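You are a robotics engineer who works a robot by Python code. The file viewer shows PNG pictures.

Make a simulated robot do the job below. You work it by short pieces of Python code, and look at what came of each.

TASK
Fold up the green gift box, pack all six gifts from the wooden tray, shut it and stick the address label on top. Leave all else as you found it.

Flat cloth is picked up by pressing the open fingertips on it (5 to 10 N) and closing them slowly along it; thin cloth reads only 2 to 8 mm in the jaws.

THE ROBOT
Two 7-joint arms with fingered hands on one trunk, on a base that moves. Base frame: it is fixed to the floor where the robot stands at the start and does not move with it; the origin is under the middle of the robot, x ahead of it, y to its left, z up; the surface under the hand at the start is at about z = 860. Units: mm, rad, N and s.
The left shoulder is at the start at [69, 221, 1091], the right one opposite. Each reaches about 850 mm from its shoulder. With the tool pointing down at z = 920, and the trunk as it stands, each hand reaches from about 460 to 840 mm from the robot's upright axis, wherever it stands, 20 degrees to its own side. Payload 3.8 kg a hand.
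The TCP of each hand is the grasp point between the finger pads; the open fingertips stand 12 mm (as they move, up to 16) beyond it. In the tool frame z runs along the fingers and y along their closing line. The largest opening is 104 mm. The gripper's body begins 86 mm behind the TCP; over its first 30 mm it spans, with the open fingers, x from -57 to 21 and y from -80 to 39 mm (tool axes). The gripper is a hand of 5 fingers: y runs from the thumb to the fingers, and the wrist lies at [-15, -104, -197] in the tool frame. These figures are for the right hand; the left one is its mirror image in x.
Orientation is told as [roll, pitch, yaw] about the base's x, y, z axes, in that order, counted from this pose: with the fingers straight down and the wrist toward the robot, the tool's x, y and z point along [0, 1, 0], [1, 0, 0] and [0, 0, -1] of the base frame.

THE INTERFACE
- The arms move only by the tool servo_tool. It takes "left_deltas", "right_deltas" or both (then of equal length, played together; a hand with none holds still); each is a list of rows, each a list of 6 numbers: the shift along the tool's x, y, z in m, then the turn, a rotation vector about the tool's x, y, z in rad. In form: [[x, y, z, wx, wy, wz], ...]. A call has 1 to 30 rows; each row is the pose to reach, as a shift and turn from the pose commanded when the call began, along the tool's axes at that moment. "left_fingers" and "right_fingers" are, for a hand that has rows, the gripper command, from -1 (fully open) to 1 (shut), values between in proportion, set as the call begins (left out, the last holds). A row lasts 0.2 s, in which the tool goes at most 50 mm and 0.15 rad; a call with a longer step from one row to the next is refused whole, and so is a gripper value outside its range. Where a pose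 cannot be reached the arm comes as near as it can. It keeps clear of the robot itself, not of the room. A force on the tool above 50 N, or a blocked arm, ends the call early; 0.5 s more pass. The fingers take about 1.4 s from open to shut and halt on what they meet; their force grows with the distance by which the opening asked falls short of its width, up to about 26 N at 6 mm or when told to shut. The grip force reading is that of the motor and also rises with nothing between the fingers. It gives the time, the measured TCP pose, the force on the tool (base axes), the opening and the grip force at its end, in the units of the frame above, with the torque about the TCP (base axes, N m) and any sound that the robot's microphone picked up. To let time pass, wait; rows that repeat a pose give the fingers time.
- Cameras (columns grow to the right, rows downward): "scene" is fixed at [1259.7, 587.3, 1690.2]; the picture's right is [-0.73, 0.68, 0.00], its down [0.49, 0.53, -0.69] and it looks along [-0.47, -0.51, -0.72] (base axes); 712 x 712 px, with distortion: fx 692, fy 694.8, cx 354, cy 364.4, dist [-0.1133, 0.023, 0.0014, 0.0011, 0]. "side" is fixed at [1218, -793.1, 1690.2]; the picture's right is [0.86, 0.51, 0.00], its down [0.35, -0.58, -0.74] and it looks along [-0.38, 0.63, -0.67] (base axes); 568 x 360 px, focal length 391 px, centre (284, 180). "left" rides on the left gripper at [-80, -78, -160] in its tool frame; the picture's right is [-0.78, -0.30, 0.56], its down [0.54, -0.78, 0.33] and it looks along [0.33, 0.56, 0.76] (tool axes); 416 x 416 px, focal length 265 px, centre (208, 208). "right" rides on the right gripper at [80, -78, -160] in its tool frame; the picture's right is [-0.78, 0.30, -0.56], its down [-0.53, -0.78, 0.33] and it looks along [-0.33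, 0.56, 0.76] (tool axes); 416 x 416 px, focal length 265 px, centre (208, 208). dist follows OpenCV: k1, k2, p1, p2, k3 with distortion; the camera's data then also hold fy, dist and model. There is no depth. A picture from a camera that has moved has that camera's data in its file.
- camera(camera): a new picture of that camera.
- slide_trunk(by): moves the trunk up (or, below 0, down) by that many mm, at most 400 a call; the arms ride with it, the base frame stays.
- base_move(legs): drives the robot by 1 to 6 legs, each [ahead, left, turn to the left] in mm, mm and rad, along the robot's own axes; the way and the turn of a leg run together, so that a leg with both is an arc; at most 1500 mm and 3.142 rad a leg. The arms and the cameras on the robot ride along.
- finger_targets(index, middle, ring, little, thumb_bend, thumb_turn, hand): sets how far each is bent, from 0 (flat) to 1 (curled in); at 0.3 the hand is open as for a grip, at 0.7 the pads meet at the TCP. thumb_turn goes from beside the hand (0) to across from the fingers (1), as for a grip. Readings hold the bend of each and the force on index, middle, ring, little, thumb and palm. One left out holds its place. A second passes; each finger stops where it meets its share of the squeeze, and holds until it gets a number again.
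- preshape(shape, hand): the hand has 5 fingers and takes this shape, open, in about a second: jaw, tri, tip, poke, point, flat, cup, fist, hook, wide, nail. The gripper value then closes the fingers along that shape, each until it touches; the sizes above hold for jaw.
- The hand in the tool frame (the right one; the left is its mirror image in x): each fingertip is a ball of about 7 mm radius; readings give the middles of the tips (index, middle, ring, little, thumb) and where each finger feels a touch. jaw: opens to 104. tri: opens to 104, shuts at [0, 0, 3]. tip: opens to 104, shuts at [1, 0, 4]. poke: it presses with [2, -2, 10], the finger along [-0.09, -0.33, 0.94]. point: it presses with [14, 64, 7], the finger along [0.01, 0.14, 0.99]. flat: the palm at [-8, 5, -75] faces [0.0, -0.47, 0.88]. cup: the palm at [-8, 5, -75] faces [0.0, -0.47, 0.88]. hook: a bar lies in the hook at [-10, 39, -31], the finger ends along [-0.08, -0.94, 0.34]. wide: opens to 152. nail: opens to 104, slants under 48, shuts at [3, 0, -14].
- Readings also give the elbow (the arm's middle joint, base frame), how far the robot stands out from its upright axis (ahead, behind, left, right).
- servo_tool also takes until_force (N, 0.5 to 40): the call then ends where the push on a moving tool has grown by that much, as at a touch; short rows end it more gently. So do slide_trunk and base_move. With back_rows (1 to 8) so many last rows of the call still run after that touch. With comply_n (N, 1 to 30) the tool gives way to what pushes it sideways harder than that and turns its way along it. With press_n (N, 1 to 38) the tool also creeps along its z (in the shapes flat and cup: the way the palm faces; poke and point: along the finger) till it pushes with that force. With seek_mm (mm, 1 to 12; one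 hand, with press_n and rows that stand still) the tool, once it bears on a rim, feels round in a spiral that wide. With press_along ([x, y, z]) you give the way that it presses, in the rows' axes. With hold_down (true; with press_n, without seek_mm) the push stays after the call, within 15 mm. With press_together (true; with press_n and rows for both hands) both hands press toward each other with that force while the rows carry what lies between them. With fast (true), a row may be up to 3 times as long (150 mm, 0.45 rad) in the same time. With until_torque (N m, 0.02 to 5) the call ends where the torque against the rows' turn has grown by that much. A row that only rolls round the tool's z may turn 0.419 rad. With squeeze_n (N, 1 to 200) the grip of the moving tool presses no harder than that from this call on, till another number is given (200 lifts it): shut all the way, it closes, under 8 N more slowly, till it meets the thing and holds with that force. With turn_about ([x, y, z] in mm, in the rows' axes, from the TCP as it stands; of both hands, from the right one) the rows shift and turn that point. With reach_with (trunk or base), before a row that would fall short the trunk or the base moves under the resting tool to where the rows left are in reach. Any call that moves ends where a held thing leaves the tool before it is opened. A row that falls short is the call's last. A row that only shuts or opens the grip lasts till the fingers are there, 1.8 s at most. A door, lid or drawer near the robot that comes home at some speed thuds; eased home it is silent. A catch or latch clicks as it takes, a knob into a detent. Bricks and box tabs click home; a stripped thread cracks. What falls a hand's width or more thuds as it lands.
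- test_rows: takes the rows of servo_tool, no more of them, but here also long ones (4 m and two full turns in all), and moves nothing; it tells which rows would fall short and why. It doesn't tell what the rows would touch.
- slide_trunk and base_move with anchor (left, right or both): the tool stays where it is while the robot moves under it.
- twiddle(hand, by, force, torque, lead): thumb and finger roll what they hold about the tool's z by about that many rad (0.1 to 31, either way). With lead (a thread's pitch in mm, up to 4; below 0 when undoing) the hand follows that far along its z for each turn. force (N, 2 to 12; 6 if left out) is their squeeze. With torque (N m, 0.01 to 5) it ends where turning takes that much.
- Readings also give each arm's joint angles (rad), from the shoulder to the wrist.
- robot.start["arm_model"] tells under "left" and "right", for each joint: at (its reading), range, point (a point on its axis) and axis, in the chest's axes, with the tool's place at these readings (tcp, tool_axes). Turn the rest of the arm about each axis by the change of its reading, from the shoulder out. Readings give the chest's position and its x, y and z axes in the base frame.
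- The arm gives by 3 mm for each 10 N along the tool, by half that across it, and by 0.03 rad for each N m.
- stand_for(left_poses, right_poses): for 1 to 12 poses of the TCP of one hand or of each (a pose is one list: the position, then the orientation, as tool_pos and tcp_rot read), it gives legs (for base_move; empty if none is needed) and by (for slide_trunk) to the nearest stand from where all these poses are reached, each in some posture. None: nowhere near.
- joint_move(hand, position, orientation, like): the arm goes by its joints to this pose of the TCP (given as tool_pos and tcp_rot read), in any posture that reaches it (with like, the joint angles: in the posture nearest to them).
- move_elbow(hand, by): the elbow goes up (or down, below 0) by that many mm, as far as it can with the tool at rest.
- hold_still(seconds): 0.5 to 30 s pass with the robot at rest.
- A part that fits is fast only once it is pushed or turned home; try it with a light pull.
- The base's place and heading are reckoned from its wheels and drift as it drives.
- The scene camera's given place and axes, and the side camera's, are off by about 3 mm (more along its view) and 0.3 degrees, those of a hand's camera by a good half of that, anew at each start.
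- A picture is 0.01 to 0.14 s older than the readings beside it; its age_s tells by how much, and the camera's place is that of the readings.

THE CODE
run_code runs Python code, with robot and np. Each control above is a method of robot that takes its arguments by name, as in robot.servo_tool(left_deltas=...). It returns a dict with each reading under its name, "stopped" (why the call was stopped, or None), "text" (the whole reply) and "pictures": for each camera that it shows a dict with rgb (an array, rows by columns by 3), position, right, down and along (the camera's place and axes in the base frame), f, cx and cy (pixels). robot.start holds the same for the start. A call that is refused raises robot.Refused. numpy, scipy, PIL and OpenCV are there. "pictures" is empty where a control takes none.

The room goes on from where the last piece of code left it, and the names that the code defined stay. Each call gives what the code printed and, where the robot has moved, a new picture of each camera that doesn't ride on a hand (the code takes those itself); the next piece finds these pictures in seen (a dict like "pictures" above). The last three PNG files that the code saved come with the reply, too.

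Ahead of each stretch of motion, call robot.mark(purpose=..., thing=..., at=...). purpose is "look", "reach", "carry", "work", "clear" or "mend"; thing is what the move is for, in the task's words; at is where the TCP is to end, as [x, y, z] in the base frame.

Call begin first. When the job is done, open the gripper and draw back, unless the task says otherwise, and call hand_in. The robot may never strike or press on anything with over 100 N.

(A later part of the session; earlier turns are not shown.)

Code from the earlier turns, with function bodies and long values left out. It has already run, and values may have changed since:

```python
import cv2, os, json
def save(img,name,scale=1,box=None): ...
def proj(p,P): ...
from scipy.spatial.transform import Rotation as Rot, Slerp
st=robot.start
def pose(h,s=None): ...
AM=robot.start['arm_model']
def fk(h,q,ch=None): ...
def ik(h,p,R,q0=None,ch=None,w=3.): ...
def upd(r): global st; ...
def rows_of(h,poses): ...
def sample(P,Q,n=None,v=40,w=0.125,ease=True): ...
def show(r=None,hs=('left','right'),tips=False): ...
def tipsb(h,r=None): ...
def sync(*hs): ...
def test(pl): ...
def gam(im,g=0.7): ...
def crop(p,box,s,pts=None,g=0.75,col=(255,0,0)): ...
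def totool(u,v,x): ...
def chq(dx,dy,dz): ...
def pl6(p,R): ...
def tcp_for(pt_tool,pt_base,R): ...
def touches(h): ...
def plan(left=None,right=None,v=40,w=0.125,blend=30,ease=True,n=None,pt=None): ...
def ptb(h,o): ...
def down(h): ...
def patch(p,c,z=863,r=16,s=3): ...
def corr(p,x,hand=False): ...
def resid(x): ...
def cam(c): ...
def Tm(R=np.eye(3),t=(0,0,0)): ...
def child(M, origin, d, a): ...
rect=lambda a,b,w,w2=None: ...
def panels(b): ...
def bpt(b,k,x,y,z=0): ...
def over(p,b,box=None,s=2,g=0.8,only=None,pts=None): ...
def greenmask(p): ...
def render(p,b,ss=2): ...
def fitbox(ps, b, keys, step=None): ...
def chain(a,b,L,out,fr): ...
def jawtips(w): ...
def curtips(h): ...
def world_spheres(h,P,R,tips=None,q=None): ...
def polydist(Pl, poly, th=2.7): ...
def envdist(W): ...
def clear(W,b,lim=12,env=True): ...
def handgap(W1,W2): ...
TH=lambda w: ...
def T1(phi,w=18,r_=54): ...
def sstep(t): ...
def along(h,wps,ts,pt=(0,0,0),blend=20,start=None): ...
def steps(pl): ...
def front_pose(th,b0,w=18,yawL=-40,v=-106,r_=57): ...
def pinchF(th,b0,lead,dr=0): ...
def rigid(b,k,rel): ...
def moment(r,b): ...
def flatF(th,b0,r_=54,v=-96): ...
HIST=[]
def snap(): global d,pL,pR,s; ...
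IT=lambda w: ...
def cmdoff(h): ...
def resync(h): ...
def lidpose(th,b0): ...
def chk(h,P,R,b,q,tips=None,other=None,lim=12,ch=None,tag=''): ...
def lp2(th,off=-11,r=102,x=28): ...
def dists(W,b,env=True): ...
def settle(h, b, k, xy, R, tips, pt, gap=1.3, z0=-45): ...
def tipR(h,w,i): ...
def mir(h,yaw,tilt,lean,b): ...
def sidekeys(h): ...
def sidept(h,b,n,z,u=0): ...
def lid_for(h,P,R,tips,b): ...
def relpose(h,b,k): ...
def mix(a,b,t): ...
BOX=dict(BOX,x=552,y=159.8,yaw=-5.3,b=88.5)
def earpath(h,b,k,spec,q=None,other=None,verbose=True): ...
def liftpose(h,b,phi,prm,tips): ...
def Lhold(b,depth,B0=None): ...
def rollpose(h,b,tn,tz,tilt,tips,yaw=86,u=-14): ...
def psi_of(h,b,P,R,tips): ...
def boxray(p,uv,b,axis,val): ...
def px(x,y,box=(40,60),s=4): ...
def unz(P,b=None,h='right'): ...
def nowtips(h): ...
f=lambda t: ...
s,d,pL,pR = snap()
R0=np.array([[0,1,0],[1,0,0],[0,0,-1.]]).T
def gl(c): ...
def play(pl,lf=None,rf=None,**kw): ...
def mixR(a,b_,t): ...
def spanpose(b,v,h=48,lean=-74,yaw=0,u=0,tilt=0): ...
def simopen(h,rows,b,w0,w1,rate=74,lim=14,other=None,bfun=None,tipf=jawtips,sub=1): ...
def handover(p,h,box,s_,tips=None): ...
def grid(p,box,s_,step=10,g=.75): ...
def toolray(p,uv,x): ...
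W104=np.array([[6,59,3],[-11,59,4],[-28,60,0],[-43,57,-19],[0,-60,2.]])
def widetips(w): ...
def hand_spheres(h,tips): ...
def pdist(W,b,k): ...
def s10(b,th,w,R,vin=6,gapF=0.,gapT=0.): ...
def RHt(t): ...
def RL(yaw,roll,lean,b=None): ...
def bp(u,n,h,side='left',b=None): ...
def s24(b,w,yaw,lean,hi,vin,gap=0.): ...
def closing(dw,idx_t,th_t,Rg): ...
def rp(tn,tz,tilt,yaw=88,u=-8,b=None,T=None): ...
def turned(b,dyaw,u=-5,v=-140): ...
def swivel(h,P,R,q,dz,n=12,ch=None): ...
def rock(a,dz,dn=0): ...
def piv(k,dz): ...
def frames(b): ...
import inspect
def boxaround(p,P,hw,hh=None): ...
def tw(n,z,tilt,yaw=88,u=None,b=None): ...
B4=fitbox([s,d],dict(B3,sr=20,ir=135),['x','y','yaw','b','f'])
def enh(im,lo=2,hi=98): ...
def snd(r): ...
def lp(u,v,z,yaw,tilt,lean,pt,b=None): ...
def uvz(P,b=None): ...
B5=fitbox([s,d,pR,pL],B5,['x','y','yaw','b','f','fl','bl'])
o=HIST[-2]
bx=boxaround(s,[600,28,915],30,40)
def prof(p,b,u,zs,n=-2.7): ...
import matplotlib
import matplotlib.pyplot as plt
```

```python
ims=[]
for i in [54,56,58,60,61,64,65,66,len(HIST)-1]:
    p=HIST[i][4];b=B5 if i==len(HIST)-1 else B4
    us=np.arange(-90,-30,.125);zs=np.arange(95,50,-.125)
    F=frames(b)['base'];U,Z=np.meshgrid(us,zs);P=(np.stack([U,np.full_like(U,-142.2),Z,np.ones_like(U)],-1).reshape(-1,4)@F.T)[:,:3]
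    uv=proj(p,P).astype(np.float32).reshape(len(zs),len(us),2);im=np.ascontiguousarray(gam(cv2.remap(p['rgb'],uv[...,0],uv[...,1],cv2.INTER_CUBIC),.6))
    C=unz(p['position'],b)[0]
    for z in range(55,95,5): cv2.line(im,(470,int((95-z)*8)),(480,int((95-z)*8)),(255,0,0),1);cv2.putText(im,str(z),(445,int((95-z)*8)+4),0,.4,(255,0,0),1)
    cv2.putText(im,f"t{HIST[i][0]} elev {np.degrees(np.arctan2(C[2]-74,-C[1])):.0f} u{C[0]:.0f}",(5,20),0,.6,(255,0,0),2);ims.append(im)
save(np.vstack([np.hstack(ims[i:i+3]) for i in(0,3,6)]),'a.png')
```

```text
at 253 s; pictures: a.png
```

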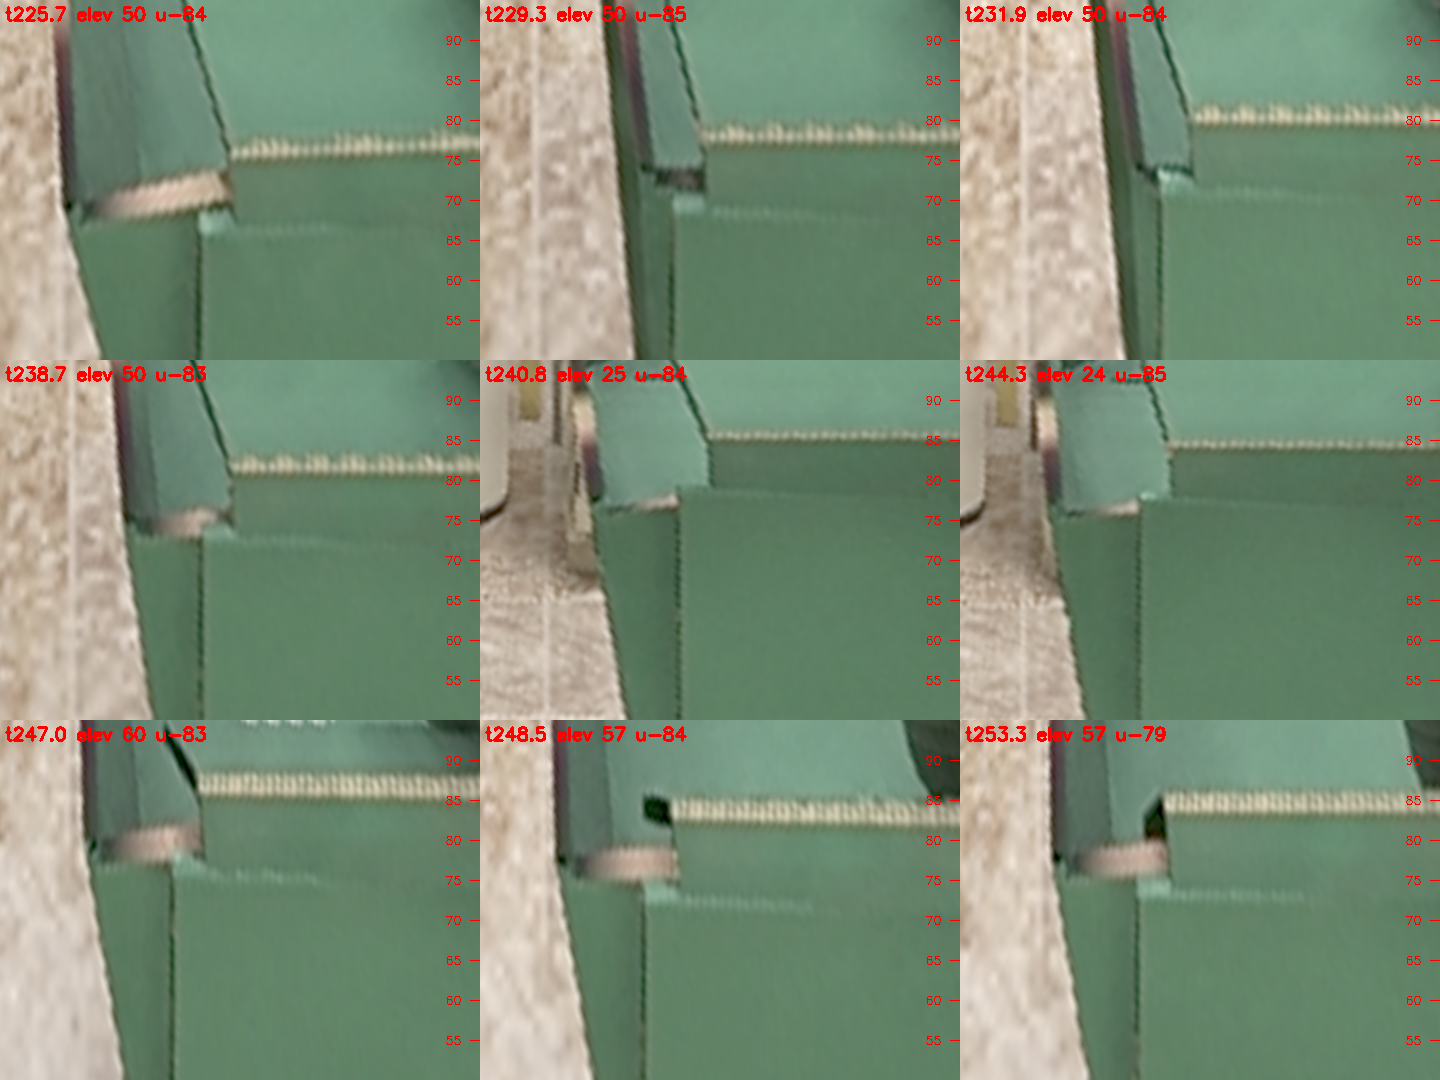

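```python
BOX.update(B5);BOX.update(f=83.5,b=78.8,lid=1.2,sr=30,ir=122)
Bu=dict(BOX,f=90.5,b=90.5)
def mt(T): T=np.array(T,float).copy();T[:,0]*=-1;return T
def gp(b,w,yaw,tilt,lean,along_ear=33,dz=0,dv=0):
    T=mt(widetips(w));R=mir('left',yaw,tilt,lean,b)
    e=bpt(b,'bl',along_ear,68-2*along_ear/40,-1.2);c=(T[0]+T[1])/2
    return tcp_for(c,e+np.array([3,dv,5.0+dz]),R),R
for yaw,tilt,lean in[(-8,25,0),(-8,15,0),(-5,20,10),(-10,20,10),(-8,10,5)]:
  for b,w in((BOX,130),(Bu,100)):
    P,R=gp(b,w,yaw,tilt,lean);print((yaw,tilt,lean),w,uvz(mt(widetips(w))@R.T+P)[[0,1,2,4]].tolist())
    chk('left',P,R,b,np.array([-.2,1.0,-.2,2.1,1.4,-.1,.9]),widetips(w),lim=9)
  r=robot.test_rows(left_deltas=rows_of('left',[gp(BOX,130,yaw,tilt,lean,dz=50),gp(BOX,130,yaw,tilt,lean)]));print(r['text'][:200])
print(W104)
```

```text
(-8, 25, 0) 130 [[28.9, 137.7, -53.9], [28.1, 154.4, -54.0], [23.8, 170.8, -50.7], [-104.6, 124.5, -114.9]]
 [495. 302. 774.] ik 0.0 0.0 m 0.37 [-0.27  0.34 -0.43  2.11 -0.69 -0.85  0.98]  | palm-base:-13 palm-ol:-12 palm-front:-11 idx-table:-9 lit-table:-9 mid-table:-9 palm-fl:-9 ring-table:-9 idx-base:-6
(-8, 25, 0) 100 [[42.4, 137.6, -61.4], [40.2, 154.5, -61.9], [37.0, 170.2, -57.4], [-62.1, 129.0, -109.1]]
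 [519. 303. 781.] ik 0.0 0.0 m 0.4 [-0.18  0.37 -0.45  2.08 -0.62 -0.89  0.97]  | palm-fl:-14 palm-front:-14 palm-ol:-13 palm-table:-12 palm-base:-10 idx-base:-9 idx-table:-9 lit-table:-9 mid-ol:-9
left hand would fall short: row 1, 2 (row 1: the arm would meet the robot's body; short by 28.0 mm and 0.367 rad; another posture of the arm reaches the last pose; with reach_with the robot looks for 
(-8, 15, 0) 130 [[28.9, 137.7, -53.7], [28.0, 154.4, -54.1], [24.4, 170.9, -50.6], [-113.1, 123.3, -90.6]]
 [490. 301. 785.] ik 0.0 0.0 m 0.3 [-0.08  0.54 -0.55  2.18 -0.38 -1.14  0.98]  | palm-fl:-14 palm-front:-13 palm-ol:-12 idx-base:-9 idx-table:-9 lit-ol:-9 lit-table:-9 mid-ol:-9 mid-table:-9
(-8, 15, 0) 100 [[42.4, 137.6, -61.4], [40.2, 154.5, -61.9], [37.8, 170.3, -57.3], [-68.7, 128.1, -90.2]]
 [517. 303. 791.] ik 0.0 0.0 m 0.36 [ 0.    0.52 -0.54  2.13 -0.32 -1.15  0.95]  | palm-fl:-15 palm-front:-14 thumb-base:-13 idx-base:-9 idx-table:-9 lit-ol:-9 lit-table:-9 mid-ol:-9 mid-table:-9
left hand would fall short: row 1, 2 (row 1: joint 5, 7 at its end (1 is at the shoulder); short by 29.0 mm and 0.401 rad; another posture of the arm reaches the last pose; with reach_with the robot l
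(-5, 20, 10) 130 [[28.4, 137.8, -52.4], [28.5, 154.3, -55.5], [25.4, 171.2, -55.1], [-109.6, 122.6, -101.7]]
 [492. 300. 780.] ik 0.0 0.0 m 0.31 [-0.31  0.35 -0.3   2.17 -0.33 -0.77  0.82]  | palm-front:-13 palm-ol:-13 palm-fl:-12 palm-base:-10 idx-base:-9 idx-table:-9 lit-table:-9 mid-ol:-9 mid-table:-9
(-5, 20, 10) 100 [[42.0, 137.7, -59.9], [40.7, 154.4, -63.3], [38.6, 170.8, -61.6], [-66.0, 127.5, -98.8]]
 [518. 303. 787.] ik 0.0 0.0 m 0.36 [-0.2   0.41 -0.34  2.13 -0.28 -0.82  0.86]  | palm-fl:-14 thumb-fl:-14 palm-ol:-13 thumb-base:-13 thumb-front:-13 palm-table:-12 thumb-ol:-12 idx-base:-9 idx-table:-9
left hand would fall short: row 1, 2 (row 1: the arm would meet the robot's body; short by 18.0 mm and 0.244 rad; another posture of the arm reaches the last pose; with reach_with the robot looks for 
(-10, 20, 10) 130 [[29.1, 137.9, -52.4], [27.8, 154.2, -55.5], [23.2, 170.9, -55.1], [-107.1, 110.7, -101.7]]
 [494. 294. 780.] ik 0.0 0.0 m 0.32 [-0.28  0.32 -0.36  2.16 -0.47 -0.85  0.95]  | palm-front:-13 palm-ol:-13 palm-fl:-12 palm-base:-10 idx-base:-9 idx-table:-9 lit-table:-9 mid-ol:-9 mid-table:-9
(-10, 20, 10) 100 [[42.7, 137.8, -59.9], [40.0, 154.3, -63.3], [36.5, 170.5, -61.6], [-63.9, 118.3, -98.8]]
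 [519. 299. 787.] ik 0.0 0.0 m 0.37 [-0.18  0.38 -0.39  2.12 -0.41 -0.89  0.98]  | palm-fl:-14 palm-front:-14 thumb-base:-14 palm-ol:-13 thumb-front:-13 palm-table:-12 idx-base:-9 idx-table:-9 lit-table:-9
left hand would fall short: row 1, 2 (row 1: joint 5 at its end (1 is at the shoulder); short by 24.0 mm and 0.332 rad; another posture of the arm reaches the last pose; with reach_with the robot look
(-8, 10, 5) 130 [[28.9, 137.8, -53.0], [28.0, 154.4, -54.9], [24.7, 171.1, -52.8], [-115.4, 120.9, -77.6]]
 [488. 299. 792.] ik 0.0 0.0 m 0.27 [-0.03  0.62 -0.54  2.21 -0.17 -1.17  1.01]  | palm-front:-14 palm-fl:-13 palm-ol:-12 idx-base:-9 idx-table:-9 lit-ol:-9 lit-table:-9 mid-ol:-9 mid-table:-9
(-8, 10, 5) 100 [[42.5, 137.7, -60.6], [40.2, 154.4, -62.6], [38.1, 170.6, -59.4], [-70.5, 126.2, -80.1]]
 [516. 303. 796.] ik 0.0 0.0 m 0.34 [ 0.07  0.62 -0.55  2.14 -0.11 -1.18  1.  ]  | palm-front:-15 palm-fl:-14 thumb-base:-13 idx-base:-9 idx-table:-9 lit-ol:-9 lit-table:-9 mid-bl:-9 mid-ol:-9
left hand would fall short: row 1, 2 (row 1: joint 5, 7 at its end (1 is at the shoulder); short by 25.0 mm and 0.349 rad; another posture of the arm reaches the last pose; with reach_with the robot l
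[[  6.  59.   3.]
 [-11.  59.   4.]
 [-28.  60.   0.]
 [-43.  57. -19.]
 [  0. -60.   2.]]
at 253 s; pictures: scene, side
```

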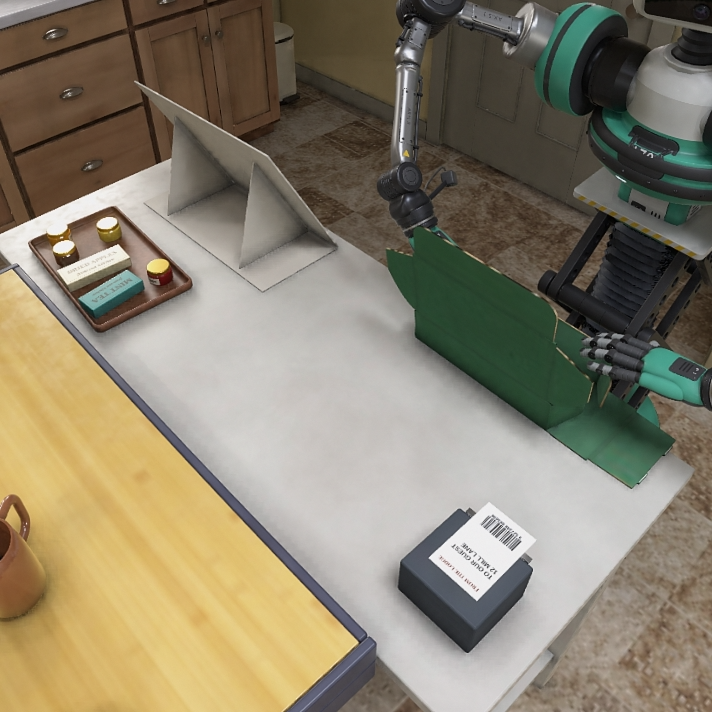

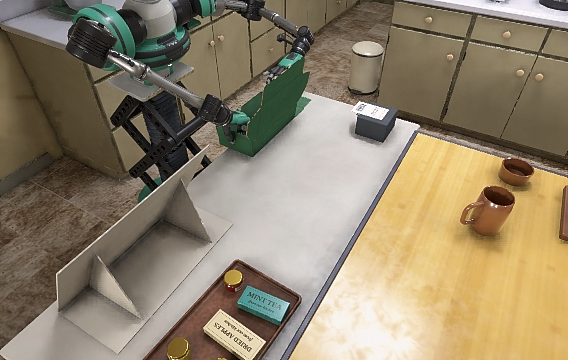

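```python
def gp(b,w,yaw,tilt,lean,along_ear=33,dz=0,dv=0):
    T=mt(widetips(w));R=mir('left',yaw,tilt,lean,b)
    e=bpt(b,'bl',along_ear,-(68-2*along_ear/40),-1.2);c=(T[0]+T[1])/2
    return tcp_for(c,e+np.array([3,dv,5.0+dz]),R),R
for yaw,tilt,lean in[(-8,25,0),(-8,15,0),(-5,20,10),(-3,18,20),(-8,10,5)]:
  for b,w in((BOX,135),(Bu,100)):
    P,R=gp(b,w,yaw,tilt,lean);print((yaw,tilt,lean),w,uvz(mt(widetips(w))@R.T+P)[[0,1,2,4]].tolist())
    chk('left',P,R,b,np.array([-.2,1.0,-.2,2.1,1.4,-.1,.9]),widetips(w),lim=9)
  r=robot.test_rows(left_deltas=rows_of('left',[gp(BOX,135,yaw,tilt,lean,dz=50),gp(BOX,135,yaw,tilt,lean)]));print(r['text'][:260])
```

```text
(-8, 25, 0) 135 [[54.5, 137.7, 76.2], [53.9, 154.4, 76.3], [49.5, 170.7, 79.4], [-83.9, 123.7, 13.0]]
 [519. 301. 901.] ik 0.0 0.0 m 0.11 [ 0.05  0.57 -0.54  2.37 -0.37 -1.29  0.92]  | thumb-front:-10 idx-bl:2 mid-bl:2 thumb-fl:4
(-8, 25, 0) 100 [[41.2, 137.6, 71.3], [39.1, 154.5, 70.8], [35.9, 170.2, 75.3], [-63.2, 129.0, 23.6]]
 [518. 304. 914.] ik 0.0 0.0 m 0.08 [ 0.09  0.6  -0.54  2.4  -0.33 -1.34  0.93]  | thumb-front:-10 idx-bl:1 thumb-fl:1 mid-bl:2
left hand would fall short: row 1, 2 (row 1: joint 4, 5, 7 at its end (1 is at the shoulder); short by 20.0 mm and 0.401 rad; another posture of the arm reaches the last pose; with reach_with the robot looks for a place from which the rows are in reach)
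left f
(-8, 15, 0) 135 [[54.5, 137.7, 76.4], [53.9, 154.4, 76.1], [50.1, 170.8, 79.5], [-92.6, 122.5, 38.2]]
 [514. 300. 913.] ik 0.0 0.0 m 0.1 [ 0.32  0.71 -0.64  2.38 -0.04 -1.53  1.  ]  | thumb-front:-10 idx-bl:2 mid-bl:2 thumb-fl:5
(-8, 15, 0) 100 [[41.3, 137.6, 71.3], [39.0, 154.5, 70.8], [36.6, 170.3, 75.4], [-69.8, 128.1, 42.5]]
 [516. 303. 923.] ik 0.0 0.0 m 0.09 [ 0.34  0.71 -0.62  2.39 -0.01 -1.55  0.99]  | thumb-front:-9 idx-bl:1 thumb-fl:1 mid-bl:2
left hand would fall short: row 1, 2 (row 1: joint 5, 7 at its end (1 is at the shoulder); short by 22.0 mm and 0.419 rad; another posture of the arm reaches the last pose; with reach_with the robot looks for a place from which the rows are in reach)
left fing
(-5, 20, 10) 135 [[54.1, 137.8, 77.7], [54.4, 154.3, 74.8], [51.1, 171.1, 75.0], [-89.0, 121.8, 26.7]]
 [516. 299. 908.] ik 0.0 0.0 m 0.07 [ 0.06  0.7  -0.45  2.41 -0.07 -1.22  1.02]  | thumb-front:-10 thumb-fl:-1 mid-bl:2 idx-bl:3
(-5, 20, 10) 100 [[40.8, 137.7, 72.8], [39.5, 154.4, 69.4], [37.5, 170.8, 71.1], [-67.1, 127.5, 33.9]]
 [516. 303. 919.] ik 0.0 0.0 m 0.05 [ 0.09  0.74 -0.44  2.43 -0.02 -1.25  1.04]  | thumb-front:-10 thumb-fl:-4 mid-bl:1 idx-bl:2
left hand would fall short: row 1, 2 (row 1: joint 5, 7 at its end (1 is at the shoulder); short by 16.0 mm and 0.297 rad; another posture of the arm reaches the last pose; with reach_with the robot looks for a place from which the rows are in reach)
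left fing
(-3, 18, 20) 135 [[53.8, 138.2, 79.2], [54.7, 153.9, 73.4], [52.1, 170.7, 70.7], [-91.1, 120.0, 34.2]]
 [515. 297. 912.] ik 0.0 0.0 m 0.07 [-0.02  0.76 -0.32  2.41  0.14 -1.06  1.07]  | thumb-front:-10 thumb-fl:-3 mid-bl:1 idx-bl:4
(-3, 18, 20) 100 [[40.5, 138.2, 74.2], [39.8, 154.0, 67.9], [38.5, 170.5, 66.8], [-68.7, 126.2, 39.6]]
 [516. 304. 922.] ik 0.0 0.0 m 0.06 [-0.    0.81 -0.3   2.43  0.18 -1.07  1.09]  | thumb-front:-10 thumb-fl:-7 mid-bl:1 idx-bl:3
left hand would fall short: row 1, 2 (row 1: the arm would meet the robot's body; short by 15.0 mm and 0.262 rad; another posture of the arm reaches the last pose; with reach_with the robot looks for a place from which the rows are in reach)
left fingertips at
(-8, 10, 5) 135 [[54.5, 137.8, 77.2], [53.9, 154.3, 75.3], [50.3, 171.0, 77.4], [-95.1, 120.0, 51.7]]
 [512. 298. 920.] ik 0.0 0.0 m 0.1 [ 0.38  0.77 -0.61  2.38  0.17 -1.52  1.07]  | thumb-front:-6 idx-bl:2 mid-bl:2 thumb-fl:7
(-8, 10, 5) 100 [[41.3, 137.7, 72.1], [39.0, 154.4, 70.1], [37.0, 170.6, 73.3], [-71.6, 126.2, 52.6]]
 [515. 303. 929.] ik 0.0 0.0 m 0.1 [ 0.41  0.79 -0.6   2.39  0.21 -1.53  1.08]  | thumb-front:-9 idx-bl:2 mid-bl:2 thumb-fl:2
left hand would fall short: row 1, 2 (row 1: joint 5, 7 at its end (1 is at the shoulder); short by 21.0 mm and 0.384 rad; another posture of the arm reaches the last pose; with reach_with the robot looks for a place from which the rows are in reach)
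left fing
at 253 s; pictures: scene, side
```

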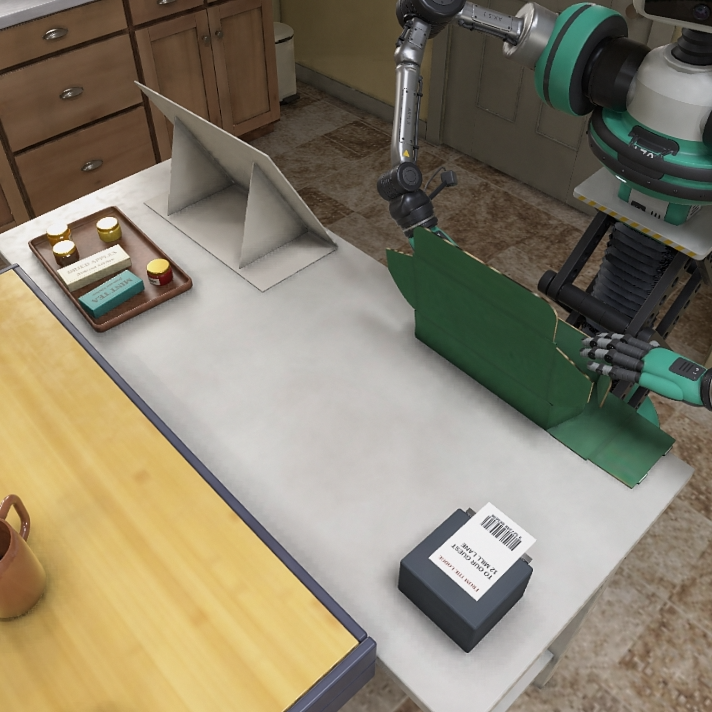

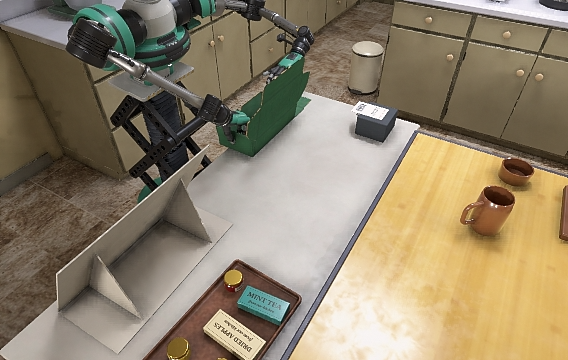

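```python
def rpy(R): return Rot.from_matrix(R@R0.T).as_euler('xyz').tolist()
print(rpy(pose('left')[1]),st['left_tcp_rot'])
def pz(PR): return [float(x) for x in PR[0]]+rpy(PR[1])
for yaw,tilt,lean in[(-8,12,0),(-6,12,15),(-4,14,25),(-4,16,35),(-8,5,10)]:
    P,R=gp(BOX,150,yaw,tilt,lean,along_ear=35);print((yaw,tilt,lean),uvz(mt(widetips(150))@R.T+P)[[0,1,2,3,4]].tolist())
    chk('left',P,R,BOX,np.array([-.2,1.0,-.2,2.1,1.4,-.1,.9]),widetips(150),lim=9)
    mid_=(np.array([500,360,965.]),mir('left',45,16,lean*.5+10,BOX))
    r=robot.test_rows(left_deltas=rows_of('left',[mid_,gp(BOX,150,yaw,tilt,lean,35,dz=45),gp(BOX,150,yaw,tilt,lean,35)]));print(r['text'][:260])
    r=robot.stand_for(left_poses=[pz(gp(BOX,150,yaw,tilt,lean,35))],right_poses=[pz(pose('right'))]);print(r['text'][:200])
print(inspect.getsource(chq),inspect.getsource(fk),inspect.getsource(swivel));print(AM['left']['range'])
```

```text
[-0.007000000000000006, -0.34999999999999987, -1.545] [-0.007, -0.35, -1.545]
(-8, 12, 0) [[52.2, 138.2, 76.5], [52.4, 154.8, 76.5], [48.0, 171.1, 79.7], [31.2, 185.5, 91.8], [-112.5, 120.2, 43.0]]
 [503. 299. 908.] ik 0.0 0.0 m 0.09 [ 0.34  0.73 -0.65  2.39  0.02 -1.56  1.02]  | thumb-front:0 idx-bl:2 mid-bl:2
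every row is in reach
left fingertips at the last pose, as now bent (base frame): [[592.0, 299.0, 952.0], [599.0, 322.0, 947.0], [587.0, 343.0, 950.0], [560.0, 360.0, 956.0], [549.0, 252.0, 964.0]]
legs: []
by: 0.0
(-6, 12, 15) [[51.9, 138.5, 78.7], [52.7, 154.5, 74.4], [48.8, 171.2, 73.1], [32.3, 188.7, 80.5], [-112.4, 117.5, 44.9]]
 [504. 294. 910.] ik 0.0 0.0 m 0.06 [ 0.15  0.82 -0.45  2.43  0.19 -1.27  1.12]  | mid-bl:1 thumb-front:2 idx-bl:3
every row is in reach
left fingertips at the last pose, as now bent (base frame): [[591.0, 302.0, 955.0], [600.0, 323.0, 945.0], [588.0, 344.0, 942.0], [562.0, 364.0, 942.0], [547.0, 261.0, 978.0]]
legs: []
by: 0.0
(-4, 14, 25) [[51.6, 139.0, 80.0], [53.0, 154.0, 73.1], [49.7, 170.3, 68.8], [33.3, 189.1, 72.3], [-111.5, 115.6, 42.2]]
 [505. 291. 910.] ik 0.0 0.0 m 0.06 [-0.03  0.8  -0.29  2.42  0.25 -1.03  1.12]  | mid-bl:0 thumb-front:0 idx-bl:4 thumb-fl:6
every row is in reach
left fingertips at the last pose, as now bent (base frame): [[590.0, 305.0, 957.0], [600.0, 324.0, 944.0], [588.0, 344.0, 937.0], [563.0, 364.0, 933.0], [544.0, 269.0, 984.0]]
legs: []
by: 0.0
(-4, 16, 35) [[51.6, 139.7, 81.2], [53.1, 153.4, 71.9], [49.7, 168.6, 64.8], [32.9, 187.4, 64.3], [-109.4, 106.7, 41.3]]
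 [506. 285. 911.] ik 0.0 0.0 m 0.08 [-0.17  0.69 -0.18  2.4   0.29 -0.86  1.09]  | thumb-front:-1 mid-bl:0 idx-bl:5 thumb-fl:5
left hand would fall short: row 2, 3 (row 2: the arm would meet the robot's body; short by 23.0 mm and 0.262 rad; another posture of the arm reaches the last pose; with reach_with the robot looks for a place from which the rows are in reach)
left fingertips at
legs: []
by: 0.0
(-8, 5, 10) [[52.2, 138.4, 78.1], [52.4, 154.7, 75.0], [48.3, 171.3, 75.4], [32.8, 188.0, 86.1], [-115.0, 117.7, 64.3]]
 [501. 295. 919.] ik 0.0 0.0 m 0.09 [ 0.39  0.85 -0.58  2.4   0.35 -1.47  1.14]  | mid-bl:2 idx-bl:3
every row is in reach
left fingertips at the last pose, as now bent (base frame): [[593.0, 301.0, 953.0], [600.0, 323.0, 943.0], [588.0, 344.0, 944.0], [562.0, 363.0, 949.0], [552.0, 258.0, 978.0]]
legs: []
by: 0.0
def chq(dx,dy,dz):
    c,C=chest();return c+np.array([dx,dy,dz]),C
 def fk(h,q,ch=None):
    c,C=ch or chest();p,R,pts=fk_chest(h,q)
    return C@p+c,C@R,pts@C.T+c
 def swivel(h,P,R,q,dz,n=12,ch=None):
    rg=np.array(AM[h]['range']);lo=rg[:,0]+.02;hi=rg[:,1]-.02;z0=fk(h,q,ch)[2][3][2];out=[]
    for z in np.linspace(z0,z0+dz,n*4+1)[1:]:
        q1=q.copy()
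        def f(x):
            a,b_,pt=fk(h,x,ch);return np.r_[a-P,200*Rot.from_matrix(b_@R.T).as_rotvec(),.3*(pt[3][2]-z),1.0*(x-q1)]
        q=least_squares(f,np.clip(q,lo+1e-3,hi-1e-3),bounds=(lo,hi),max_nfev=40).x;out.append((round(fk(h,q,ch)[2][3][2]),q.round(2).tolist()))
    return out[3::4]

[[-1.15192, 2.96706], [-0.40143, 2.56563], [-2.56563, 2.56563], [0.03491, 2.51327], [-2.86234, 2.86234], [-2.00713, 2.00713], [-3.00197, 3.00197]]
at 253 s; pictures: scene, side
```

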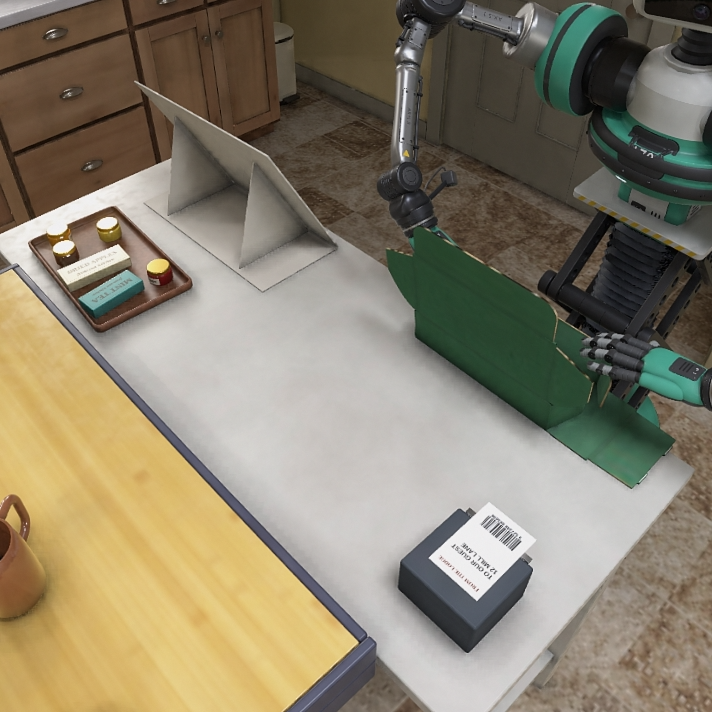

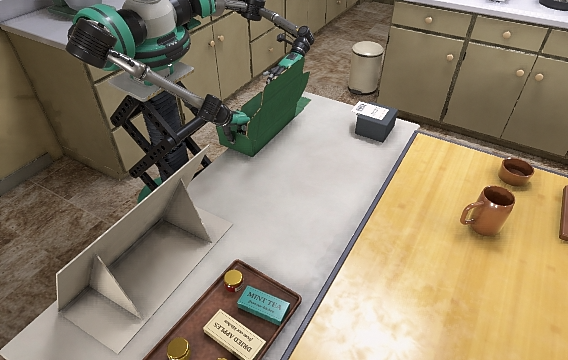

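```python
G=(-8,10,3)
W152=np.array([[5.5,84.0,-14.5],[-11.4,85.5,-13.2],[-28.1,85,-17.1],[-45.5,76,-35],[0.5,-84.4,-15.4]])
def gpo(dz,du=0,dv=0):
    P,R=gp(BOX,150,*G,along_ear=35,dz=dz,dv=dv);return P+np.array([du,0,0]),R
wps=[(np.array([492,345,935.]),mir('left',48,14,2,BOX)),(gpo(24,-6,4)[0],mir('left',2,10,3,BOX)),gpo(9)]
pl=plan(left=wps,v=40,w=0.135,blend=25)
q=np.array(st['left_joint angles'])
for i,(P,R) in enumerate(pl['left']):
    q=chk('left',P,R,BOX,q,W152,lim=16,tag=str(i))
test(pl)
```

```text
0 [502. 375. 926.] ik 0.0 0.0 m 0.74 [ 0.72  1.24 -0.77  1.75 -0.9   1.13  1.79]  | 
1 [500. 370. 928.] ik 0.0 0.0 m 0.65 [ 0.69  1.31 -0.77  1.83 -0.91  1.    1.89]  | 
2 [499. 364. 930.] ik 0.0 0.0 m 0.55 [ 0.67  1.37 -0.78  1.93 -0.95  0.85  2.02]  | 
3 [497. 359. 931.] ik 0.0 0.0 m 0.45 [ 0.66  1.43 -0.8   2.03 -1.04  0.71  2.2 ]  | 
4 [495. 353. 933.] ik 0.0 0.0 m 0.36 [ 0.67  1.48 -0.83  2.12 -1.2   0.6   2.44]  | 
5 [493. 347. 934.] ik 0.0 0.0 m 0.19 [ 0.67  1.5  -0.84  2.21 -1.46  0.53  2.78]  | 
6 [493. 340. 935.] ik 0.0 0.0 m 0.0 [-0.01  0.98  0.01  2.28 -1.93  0.99  2.97]  | 
7 [493. 333. 935.] ik 0.0 0.0 m 0.0 [ 0.01  0.57  0.08  2.34 -2.23  1.3   2.97]  | 
8 [494. 327. 935.] ik 0.0 0.0 m 0.0 [ 0.02  0.32  0.08  2.39 -2.48  1.45  2.97]  | 
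9 [495. 320. 935.] ik 0.0 0.0 m 0.0 [ 0.02  0.12  0.06  2.42 -2.71  1.53  2.97]  | 
10 [495. 313. 935.] ik 4.3 0.05 m 0.0 [ 0.01  0.01  0.05  2.44 -2.83  1.54  2.97]  | 
11 [496. 306. 935.] ik 13.0 0.15 m 0.0 [-0.02 -0.05  0.08  2.44 -2.83  1.51  2.97]  | 
12 [498. 301. 931.] ik 21.0 0.25 m 0.0 [-0.06 -0.1   0.11  2.45 -2.83  1.44  2.97]  | 
13 [501. 299. 924.] ik 25.8 0.31 m 0.0 [-0.1  -0.14  0.13  2.44 -2.83  1.37  2.97]  | mid-bl:10 thumb-front:11 idx-bl:14
14 [503. 298. 920.] ik 27.8 0.33 m 0.0 [-0.12 -0.16  0.14  2.43 -2.83  1.34  2.97]  | mid-bl:8 thumb-front:8 idx-bl:10
15 rows: left hand would fall short: row 12, 13, 14, 15 (row 12: joint 5, 7 at its end (1 is at the shoulder); short by 10.0 mm and 0.157 rad; another posture of the arm reaches the last pose; with reach_with the robot looks for a place from which the rows are in reach)
left fingertips at the last pose, as now bent (base frame): [[592.0, 300.0, 961.0], [600.0, 322.0, 955.0], [587.0, 343.0, 957.0], [561.0, 361.0, 963.0], [550.0, 253.0, 977.0]]
at 253 s; pictures: scene, side
```

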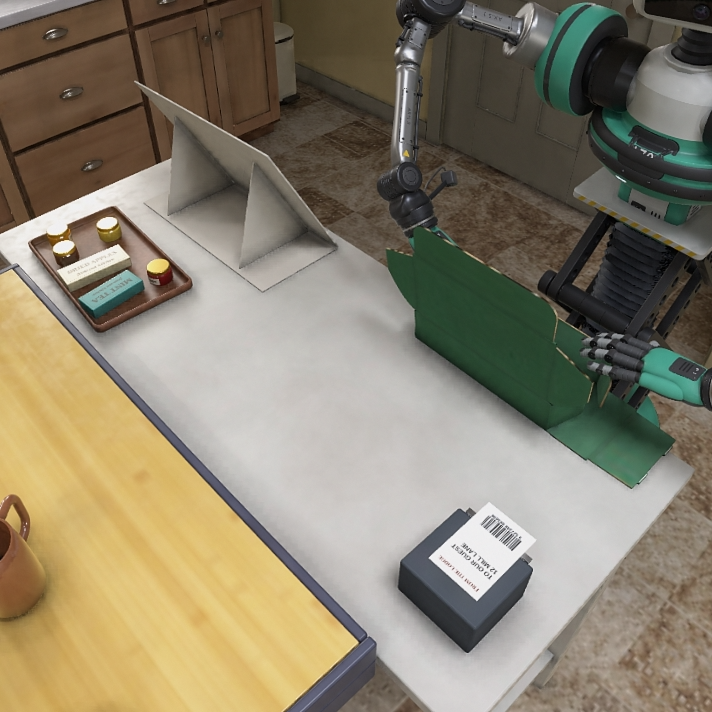

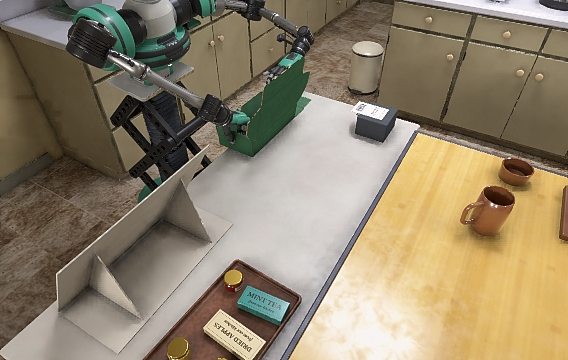

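```python
for l1,l2,t1 in[(12,6,16),(18,10,16),(24,12,18),(18,10,24)]:
    wps=[(np.array([494,350,942.]),mir('left',48,t1,l1,BOX)),(gpo(26,-6,4)[0],mir('left',4,11,l2,BOX)),gpo(9)]
    pl=plan(left=wps,v=40,w=0.135,blend=25);print(l1,l2,t1);test(pl)
    q=np.array(st['left_joint angles']);Q=[]
    for P,R in pl['left']: q=ik('left',P,R,q)[0];Q.append(q)
    print(np.round(Q,2)[:,4:].T)
```

```text
12 6 16
15 rows: every row is in reach
left fingertips at the last pose, as now bent (base frame): [[592.0, 300.0, 961.0], [600.0, 322.0, 955.0], [587.0, 343.0, 957.0], [561.0, 361.0, 963.0], [550.0, 253.0, 977.0]]
[[-0.89 -0.88 -0.89 -0.92 -0.98 -1.11 -1.37 -1.36 -1.32 -1.27 -1.21 -1.14  0.48  0.53  0.55]
 [ 1.15  1.04  0.92  0.8   0.68  0.58  0.5   0.37  0.31  0.25  0.17  0.07 -1.03 -1.13 -1.17]
 [ 1.8   1.89  2.01  2.15  2.33  2.55  2.89  2.97  2.97  2.97  2.97  2.97  1.97  2.05  2.08]]
18 10 16
15 rows: left hand would fall short: row 12, 13, 14, 15 (row 12: joint 5, 7 at its end (1 is at the shoulder); short by 7.0 mm and 0.105 rad; another posture of the arm reaches the last pose; with reach_with the robot looks for a place from which the rows are in reach)
left fingertips at the last pose, as now bent (base frame): [[592.0, 300.0, 961.0], [600.0, 322.0, 955.0], [587.0, 343.0, 957.0], [561.0, 361.0, 963.0], [550.0, 253.0, 977.0]]
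[[-0.89 -0.88 -0.87 -0.89 -0.92 -0.99 -1.18 -1.27 -1.23 -1.19 -1.14 -1.08  0.47  0.52  0.55]
 [ 1.16  1.07  0.96  0.85  0.75  0.65  0.54  0.37  0.3   0.23  0.14  0.02 -1.01 -1.12 -1.17]
 [ 1.8   1.9   2.02  2.15  2.31  2.5   2.78  2.97  2.97  2.97  2.97  2.97  1.98  2.05  2.08]]
24 12 18
16 rows: left hand would fall short: row 13, 14, 15, 16 (row 13: the arm would meet the robot's body; short by 9.0 mm and 0.157 rad; another posture of the arm reaches the last pose; with reach_with the robot looks for a place from which the rows are in reach)
left fingertips at the last pose, as now bent (base frame): [[592.0, 300.0, 961.0], [600.0, 322.0, 955.0], [587.0, 343.0, 957.0], [561.0, 361.0, 963.0], [550.0, 253.0, 977.0]]
[[-0.88 -0.86 -0.84 -0.83 -0.82 -0.84 -0.89 -1.11 -1.19 -1.17 -1.14 -1.1   0.43  0.47  0.52  0.54]
 [ 1.17  1.09  1.    0.91  0.82  0.73  0.63  0.49  0.33  0.26  0.18  0.09 -0.85 -1.03 -1.15 -1.2 ]
 [ 1.79  1.88  1.99  2.1   2.22  2.35  2.51  2.8   2.97  2.97  2.97  2.97  1.82  1.94  2.01  2.03]]
18 10 24
15 rows: every row is in reach
left fingertips at the last pose, as now bent (base frame): [[592.0, 300.0, 961.0], [600.0, 322.0, 955.0], [587.0, 343.0, 957.0], [561.0, 361.0, 963.0], [550.0, 253.0, 977.0]]
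[[-0.87 -0.84 -0.79 -0.75 -0.72 -0.7  -0.86 -1.33 -1.29 -1.23 -1.17 -1.09  0.47  0.52  0.55]
 [ 1.15  1.05  0.92  0.79  0.66  0.52  0.37  0.28  0.23  0.17  0.1   0.02 -1.01 -1.12 -1.17]
 [ 1.78  1.85  1.93  2.01  2.09  2.19  2.44  2.97  2.97  2.97  2.97  2.97  1.98  2.05  2.08]]
at 253 s; pictures: scene, side
```

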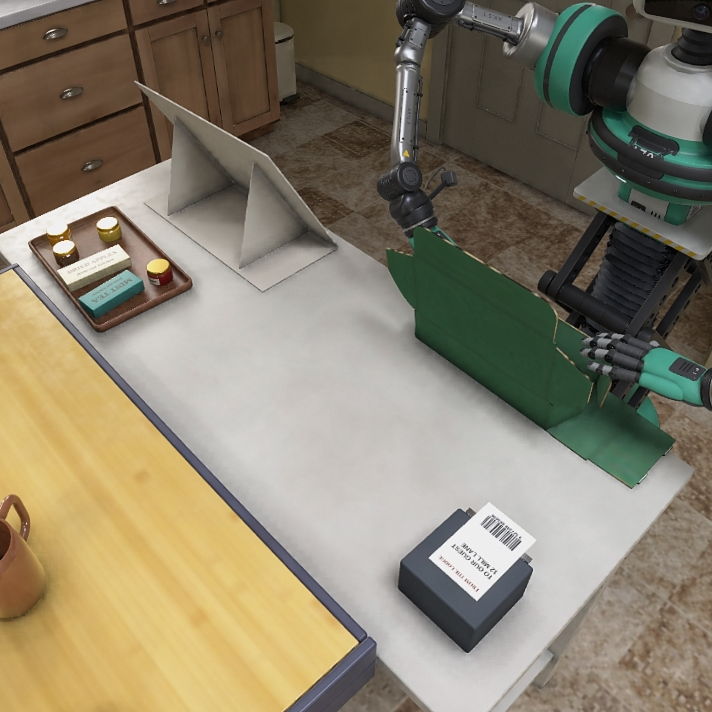

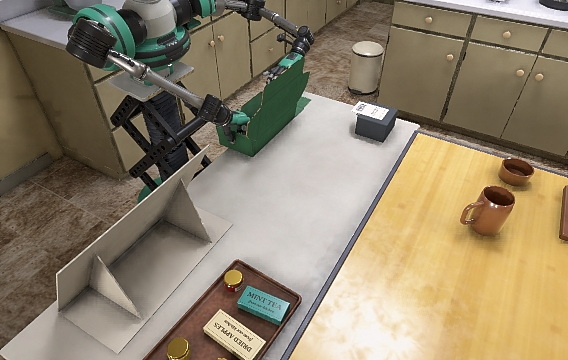

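```python
for l1,l2,t1,t2 in[(10,6,32,16),(16,8,34,18),(14,8,40,20)]:
    wps=[(np.array([505,352,955.]),mir('left',50,t1,l1,BOX)),(gpo(34,-6,6)[0],mir('left',8,t2,l2,BOX)),gpo(9)]
    pl=plan(left=wps,v=40,w=0.135,blend=25);print(l1,l2,t1);test(pl)
    q=np.array(st['left_joint angles']);Q=[];C=[]
    for P,R in pl['left']: q=ik('left',P,R,q)[0];Q.append(q);C.append(clear(world_spheres('left',P,R,W152,q),BOX,12))
    print(np.round(Q,2)[:,3:].T);print(C)
```

```text
10 6 32
15 rows: every row is in reach
left fingertips at the last pose, as now bent (base frame): [[592.0, 300.0, 961.0], [600.0, 322.0, 955.0], [587.0, 343.0, 957.0], [561.0, 361.0, 963.0], [550.0, 253.0, 977.0]]
[[ 1.73  1.79  1.86  1.94  2.02  2.1   2.2   2.3   2.38  2.44  2.48  2.48  2.46  2.43  2.41]
 [-0.86 -0.8  -0.72 -0.62 -0.51 -0.36 -0.54 -0.43 -0.29 -0.13  0.04  0.24  0.41  0.53  0.58]
 [ 1.14  1.02  0.87  0.71  0.54  0.38  0.19 -0.06 -0.29 -0.5  -0.69 -0.84 -0.96 -1.02 -1.05]
 [ 1.77  1.8   1.83  1.83  1.81  1.77  2.02  2.05  2.09  2.12  2.19  2.22  2.27  2.3   2.29]]
['', '', '', '', '', '', '', '', '', '', '', '', '', 'thumb-front:10 mid-bl:12', 'mid-bl:8 thumb-front:8 idx-bl:10']
16 8 34
16 rows: every row is in reach
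left fingertips at the last pose, as now bent (base frame): [[592.0, 300.0, 961.0], [600.0, 322.0, 955.0], [587.0, 343.0, 957.0], [561.0, 361.0, 963.0], [550.0, 253.0, 977.0]]
[[ 1.72  1.76  1.82  1.88  1.94  2.01  2.09  2.2   2.3   2.39  2.45  2.48  2.48  2.46  2.43  2.41]
 [-0.86 -0.8  -0.72 -0.62 -0.5  -0.35 -0.21 -0.36 -0.25 -0.16 -0.06  0.02  0.21  0.39  0.52  0.58]
 [ 1.15  1.05  0.93  0.79  0.66  0.52  0.36  0.16 -0.07 -0.3  -0.52 -0.72 -0.87 -0.98 -1.03 -1.05]
 [ 1.77  1.8   1.82  1.83  1.82  1.77  1.72  1.92  1.92  1.95  2.    2.2   2.23  2.27  2.29  2.29]]
['', '', '', '', '', '', '', '', '', '', '', '', '', '', 'thumb-front:10 mid-bl:11', 'mid-bl:8 thumb-front:8 idx-bl:10']
14 8 40
16 rows: every row is in reach
left fingertips at the last pose, as now bent (base frame): [[592.0, 300.0, 961.0], [600.0, 322.0, 955.0], [587.0, 343.0, 957.0], [561.0, 361.0, 963.0], [550.0, 253.0, 977.0]]
[[ 1.72  1.77  1.82  1.88  1.95  2.01  2.1   2.21  2.31  2.4   2.47  2.48  2.48  2.47  2.43  2.41]
 [-0.86 -0.77 -0.66 -0.52 -0.34 -0.08  0.23  0.53 -0.4   0.07  0.16  0.26  0.28  0.26  0.25  0.24]
 [ 1.15  1.04  0.9   0.77  0.63  0.51  0.38  0.18 -0.08 -0.31 -0.56 -0.82 -1.12 -1.34 -1.48 -1.53]
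 [ 1.76  1.76  1.75  1.71  1.62  1.46  1.23  0.98  1.94  1.51  1.46  1.37  1.25  1.25  1.25  1.26]]
['', '', '', '', '', '', '', '', '', '', '', '', '', '', 'thumb-front:10 mid-bl:12', 'mid-bl:8 thumb-front:8 idx-bl:10']
at 253 s; pictures: scene, side
```

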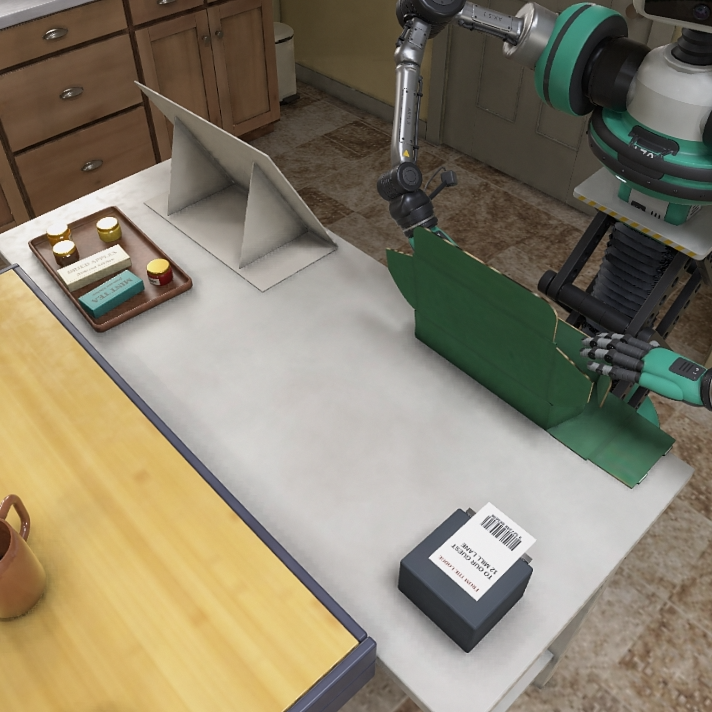

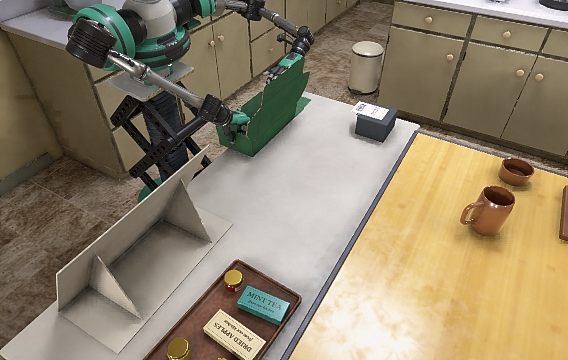

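```python
wps=[(np.array([505,352,955.]),mir('left',50,35,14,BOX)),(gpo(34,-6,6)[0],mir('left',8,18,8,BOX)),gpo(9)]
robot.mark(purpose='mend',thing='front wall and back ear of the green gift box (to stand both long walls upright)',at=wps[-1][0].round().tolist())
r=upd(robot.preshape(shape='wide',hand='left'))
pl=plan(left=wps,v=40,w=0.135,blend=25)
r=play(pl,lf=-1);show(r);print(uvz(tipsb('left')));print(st['left_fingertips'])
snap()
save(np.hstack([crop(pR,(150,0,400,250),3,g=0.6),crop(pL,(60,80,310,330),3,g=0.6)]),'a.png')
save(over(s,BOX,boxaround(s,[530,300,920],80),6,g=.6,only=['bl','fl']),'b.png')
```

```text
t 258.2 stopped None | sound []
  left pos [502.1, 297.7, 919.9] rot [-0.051, -0.174, 0.14] F [-0.4, 0.2, -0.4] w 150.5 ff [0.0, 0.0, 0.0, 0.1, 0.0, 0.0] q [-0.84  2.41  0.6   2.42  0.58 -1.13  2.16] elb [ 307.  557. 1302.]
  right pos [530.7, 37.4, 904.8] rot [0.0, -0.087, 1.563] F [-0.5, 0.9, 4.1] w 24.9 ff [12.9, 6.4, 3.0, 0.0, 24.0, 0.0] q [-0.93  2.48  0.56  1.74 -0.14  0.63  1.52] elb [ 326. -235. 1289.]
[[  49.6  136.7   85.5]
 [  49.3  153.1   83.6]
 [  46.5  171.    86.9]
 [  34.4  187.3  105.1]
 [-113.5  118.9   57. ]]
[[-5.7, 82.0, -14.4], [10.7, 83.7, -13.0], [28.6, 84.1, -17.2], [45.5, 77.8, -37.6], [0.3, -84.5, -15.0]]
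at 258 s; pictures: scene, side, a.png, b.png
```

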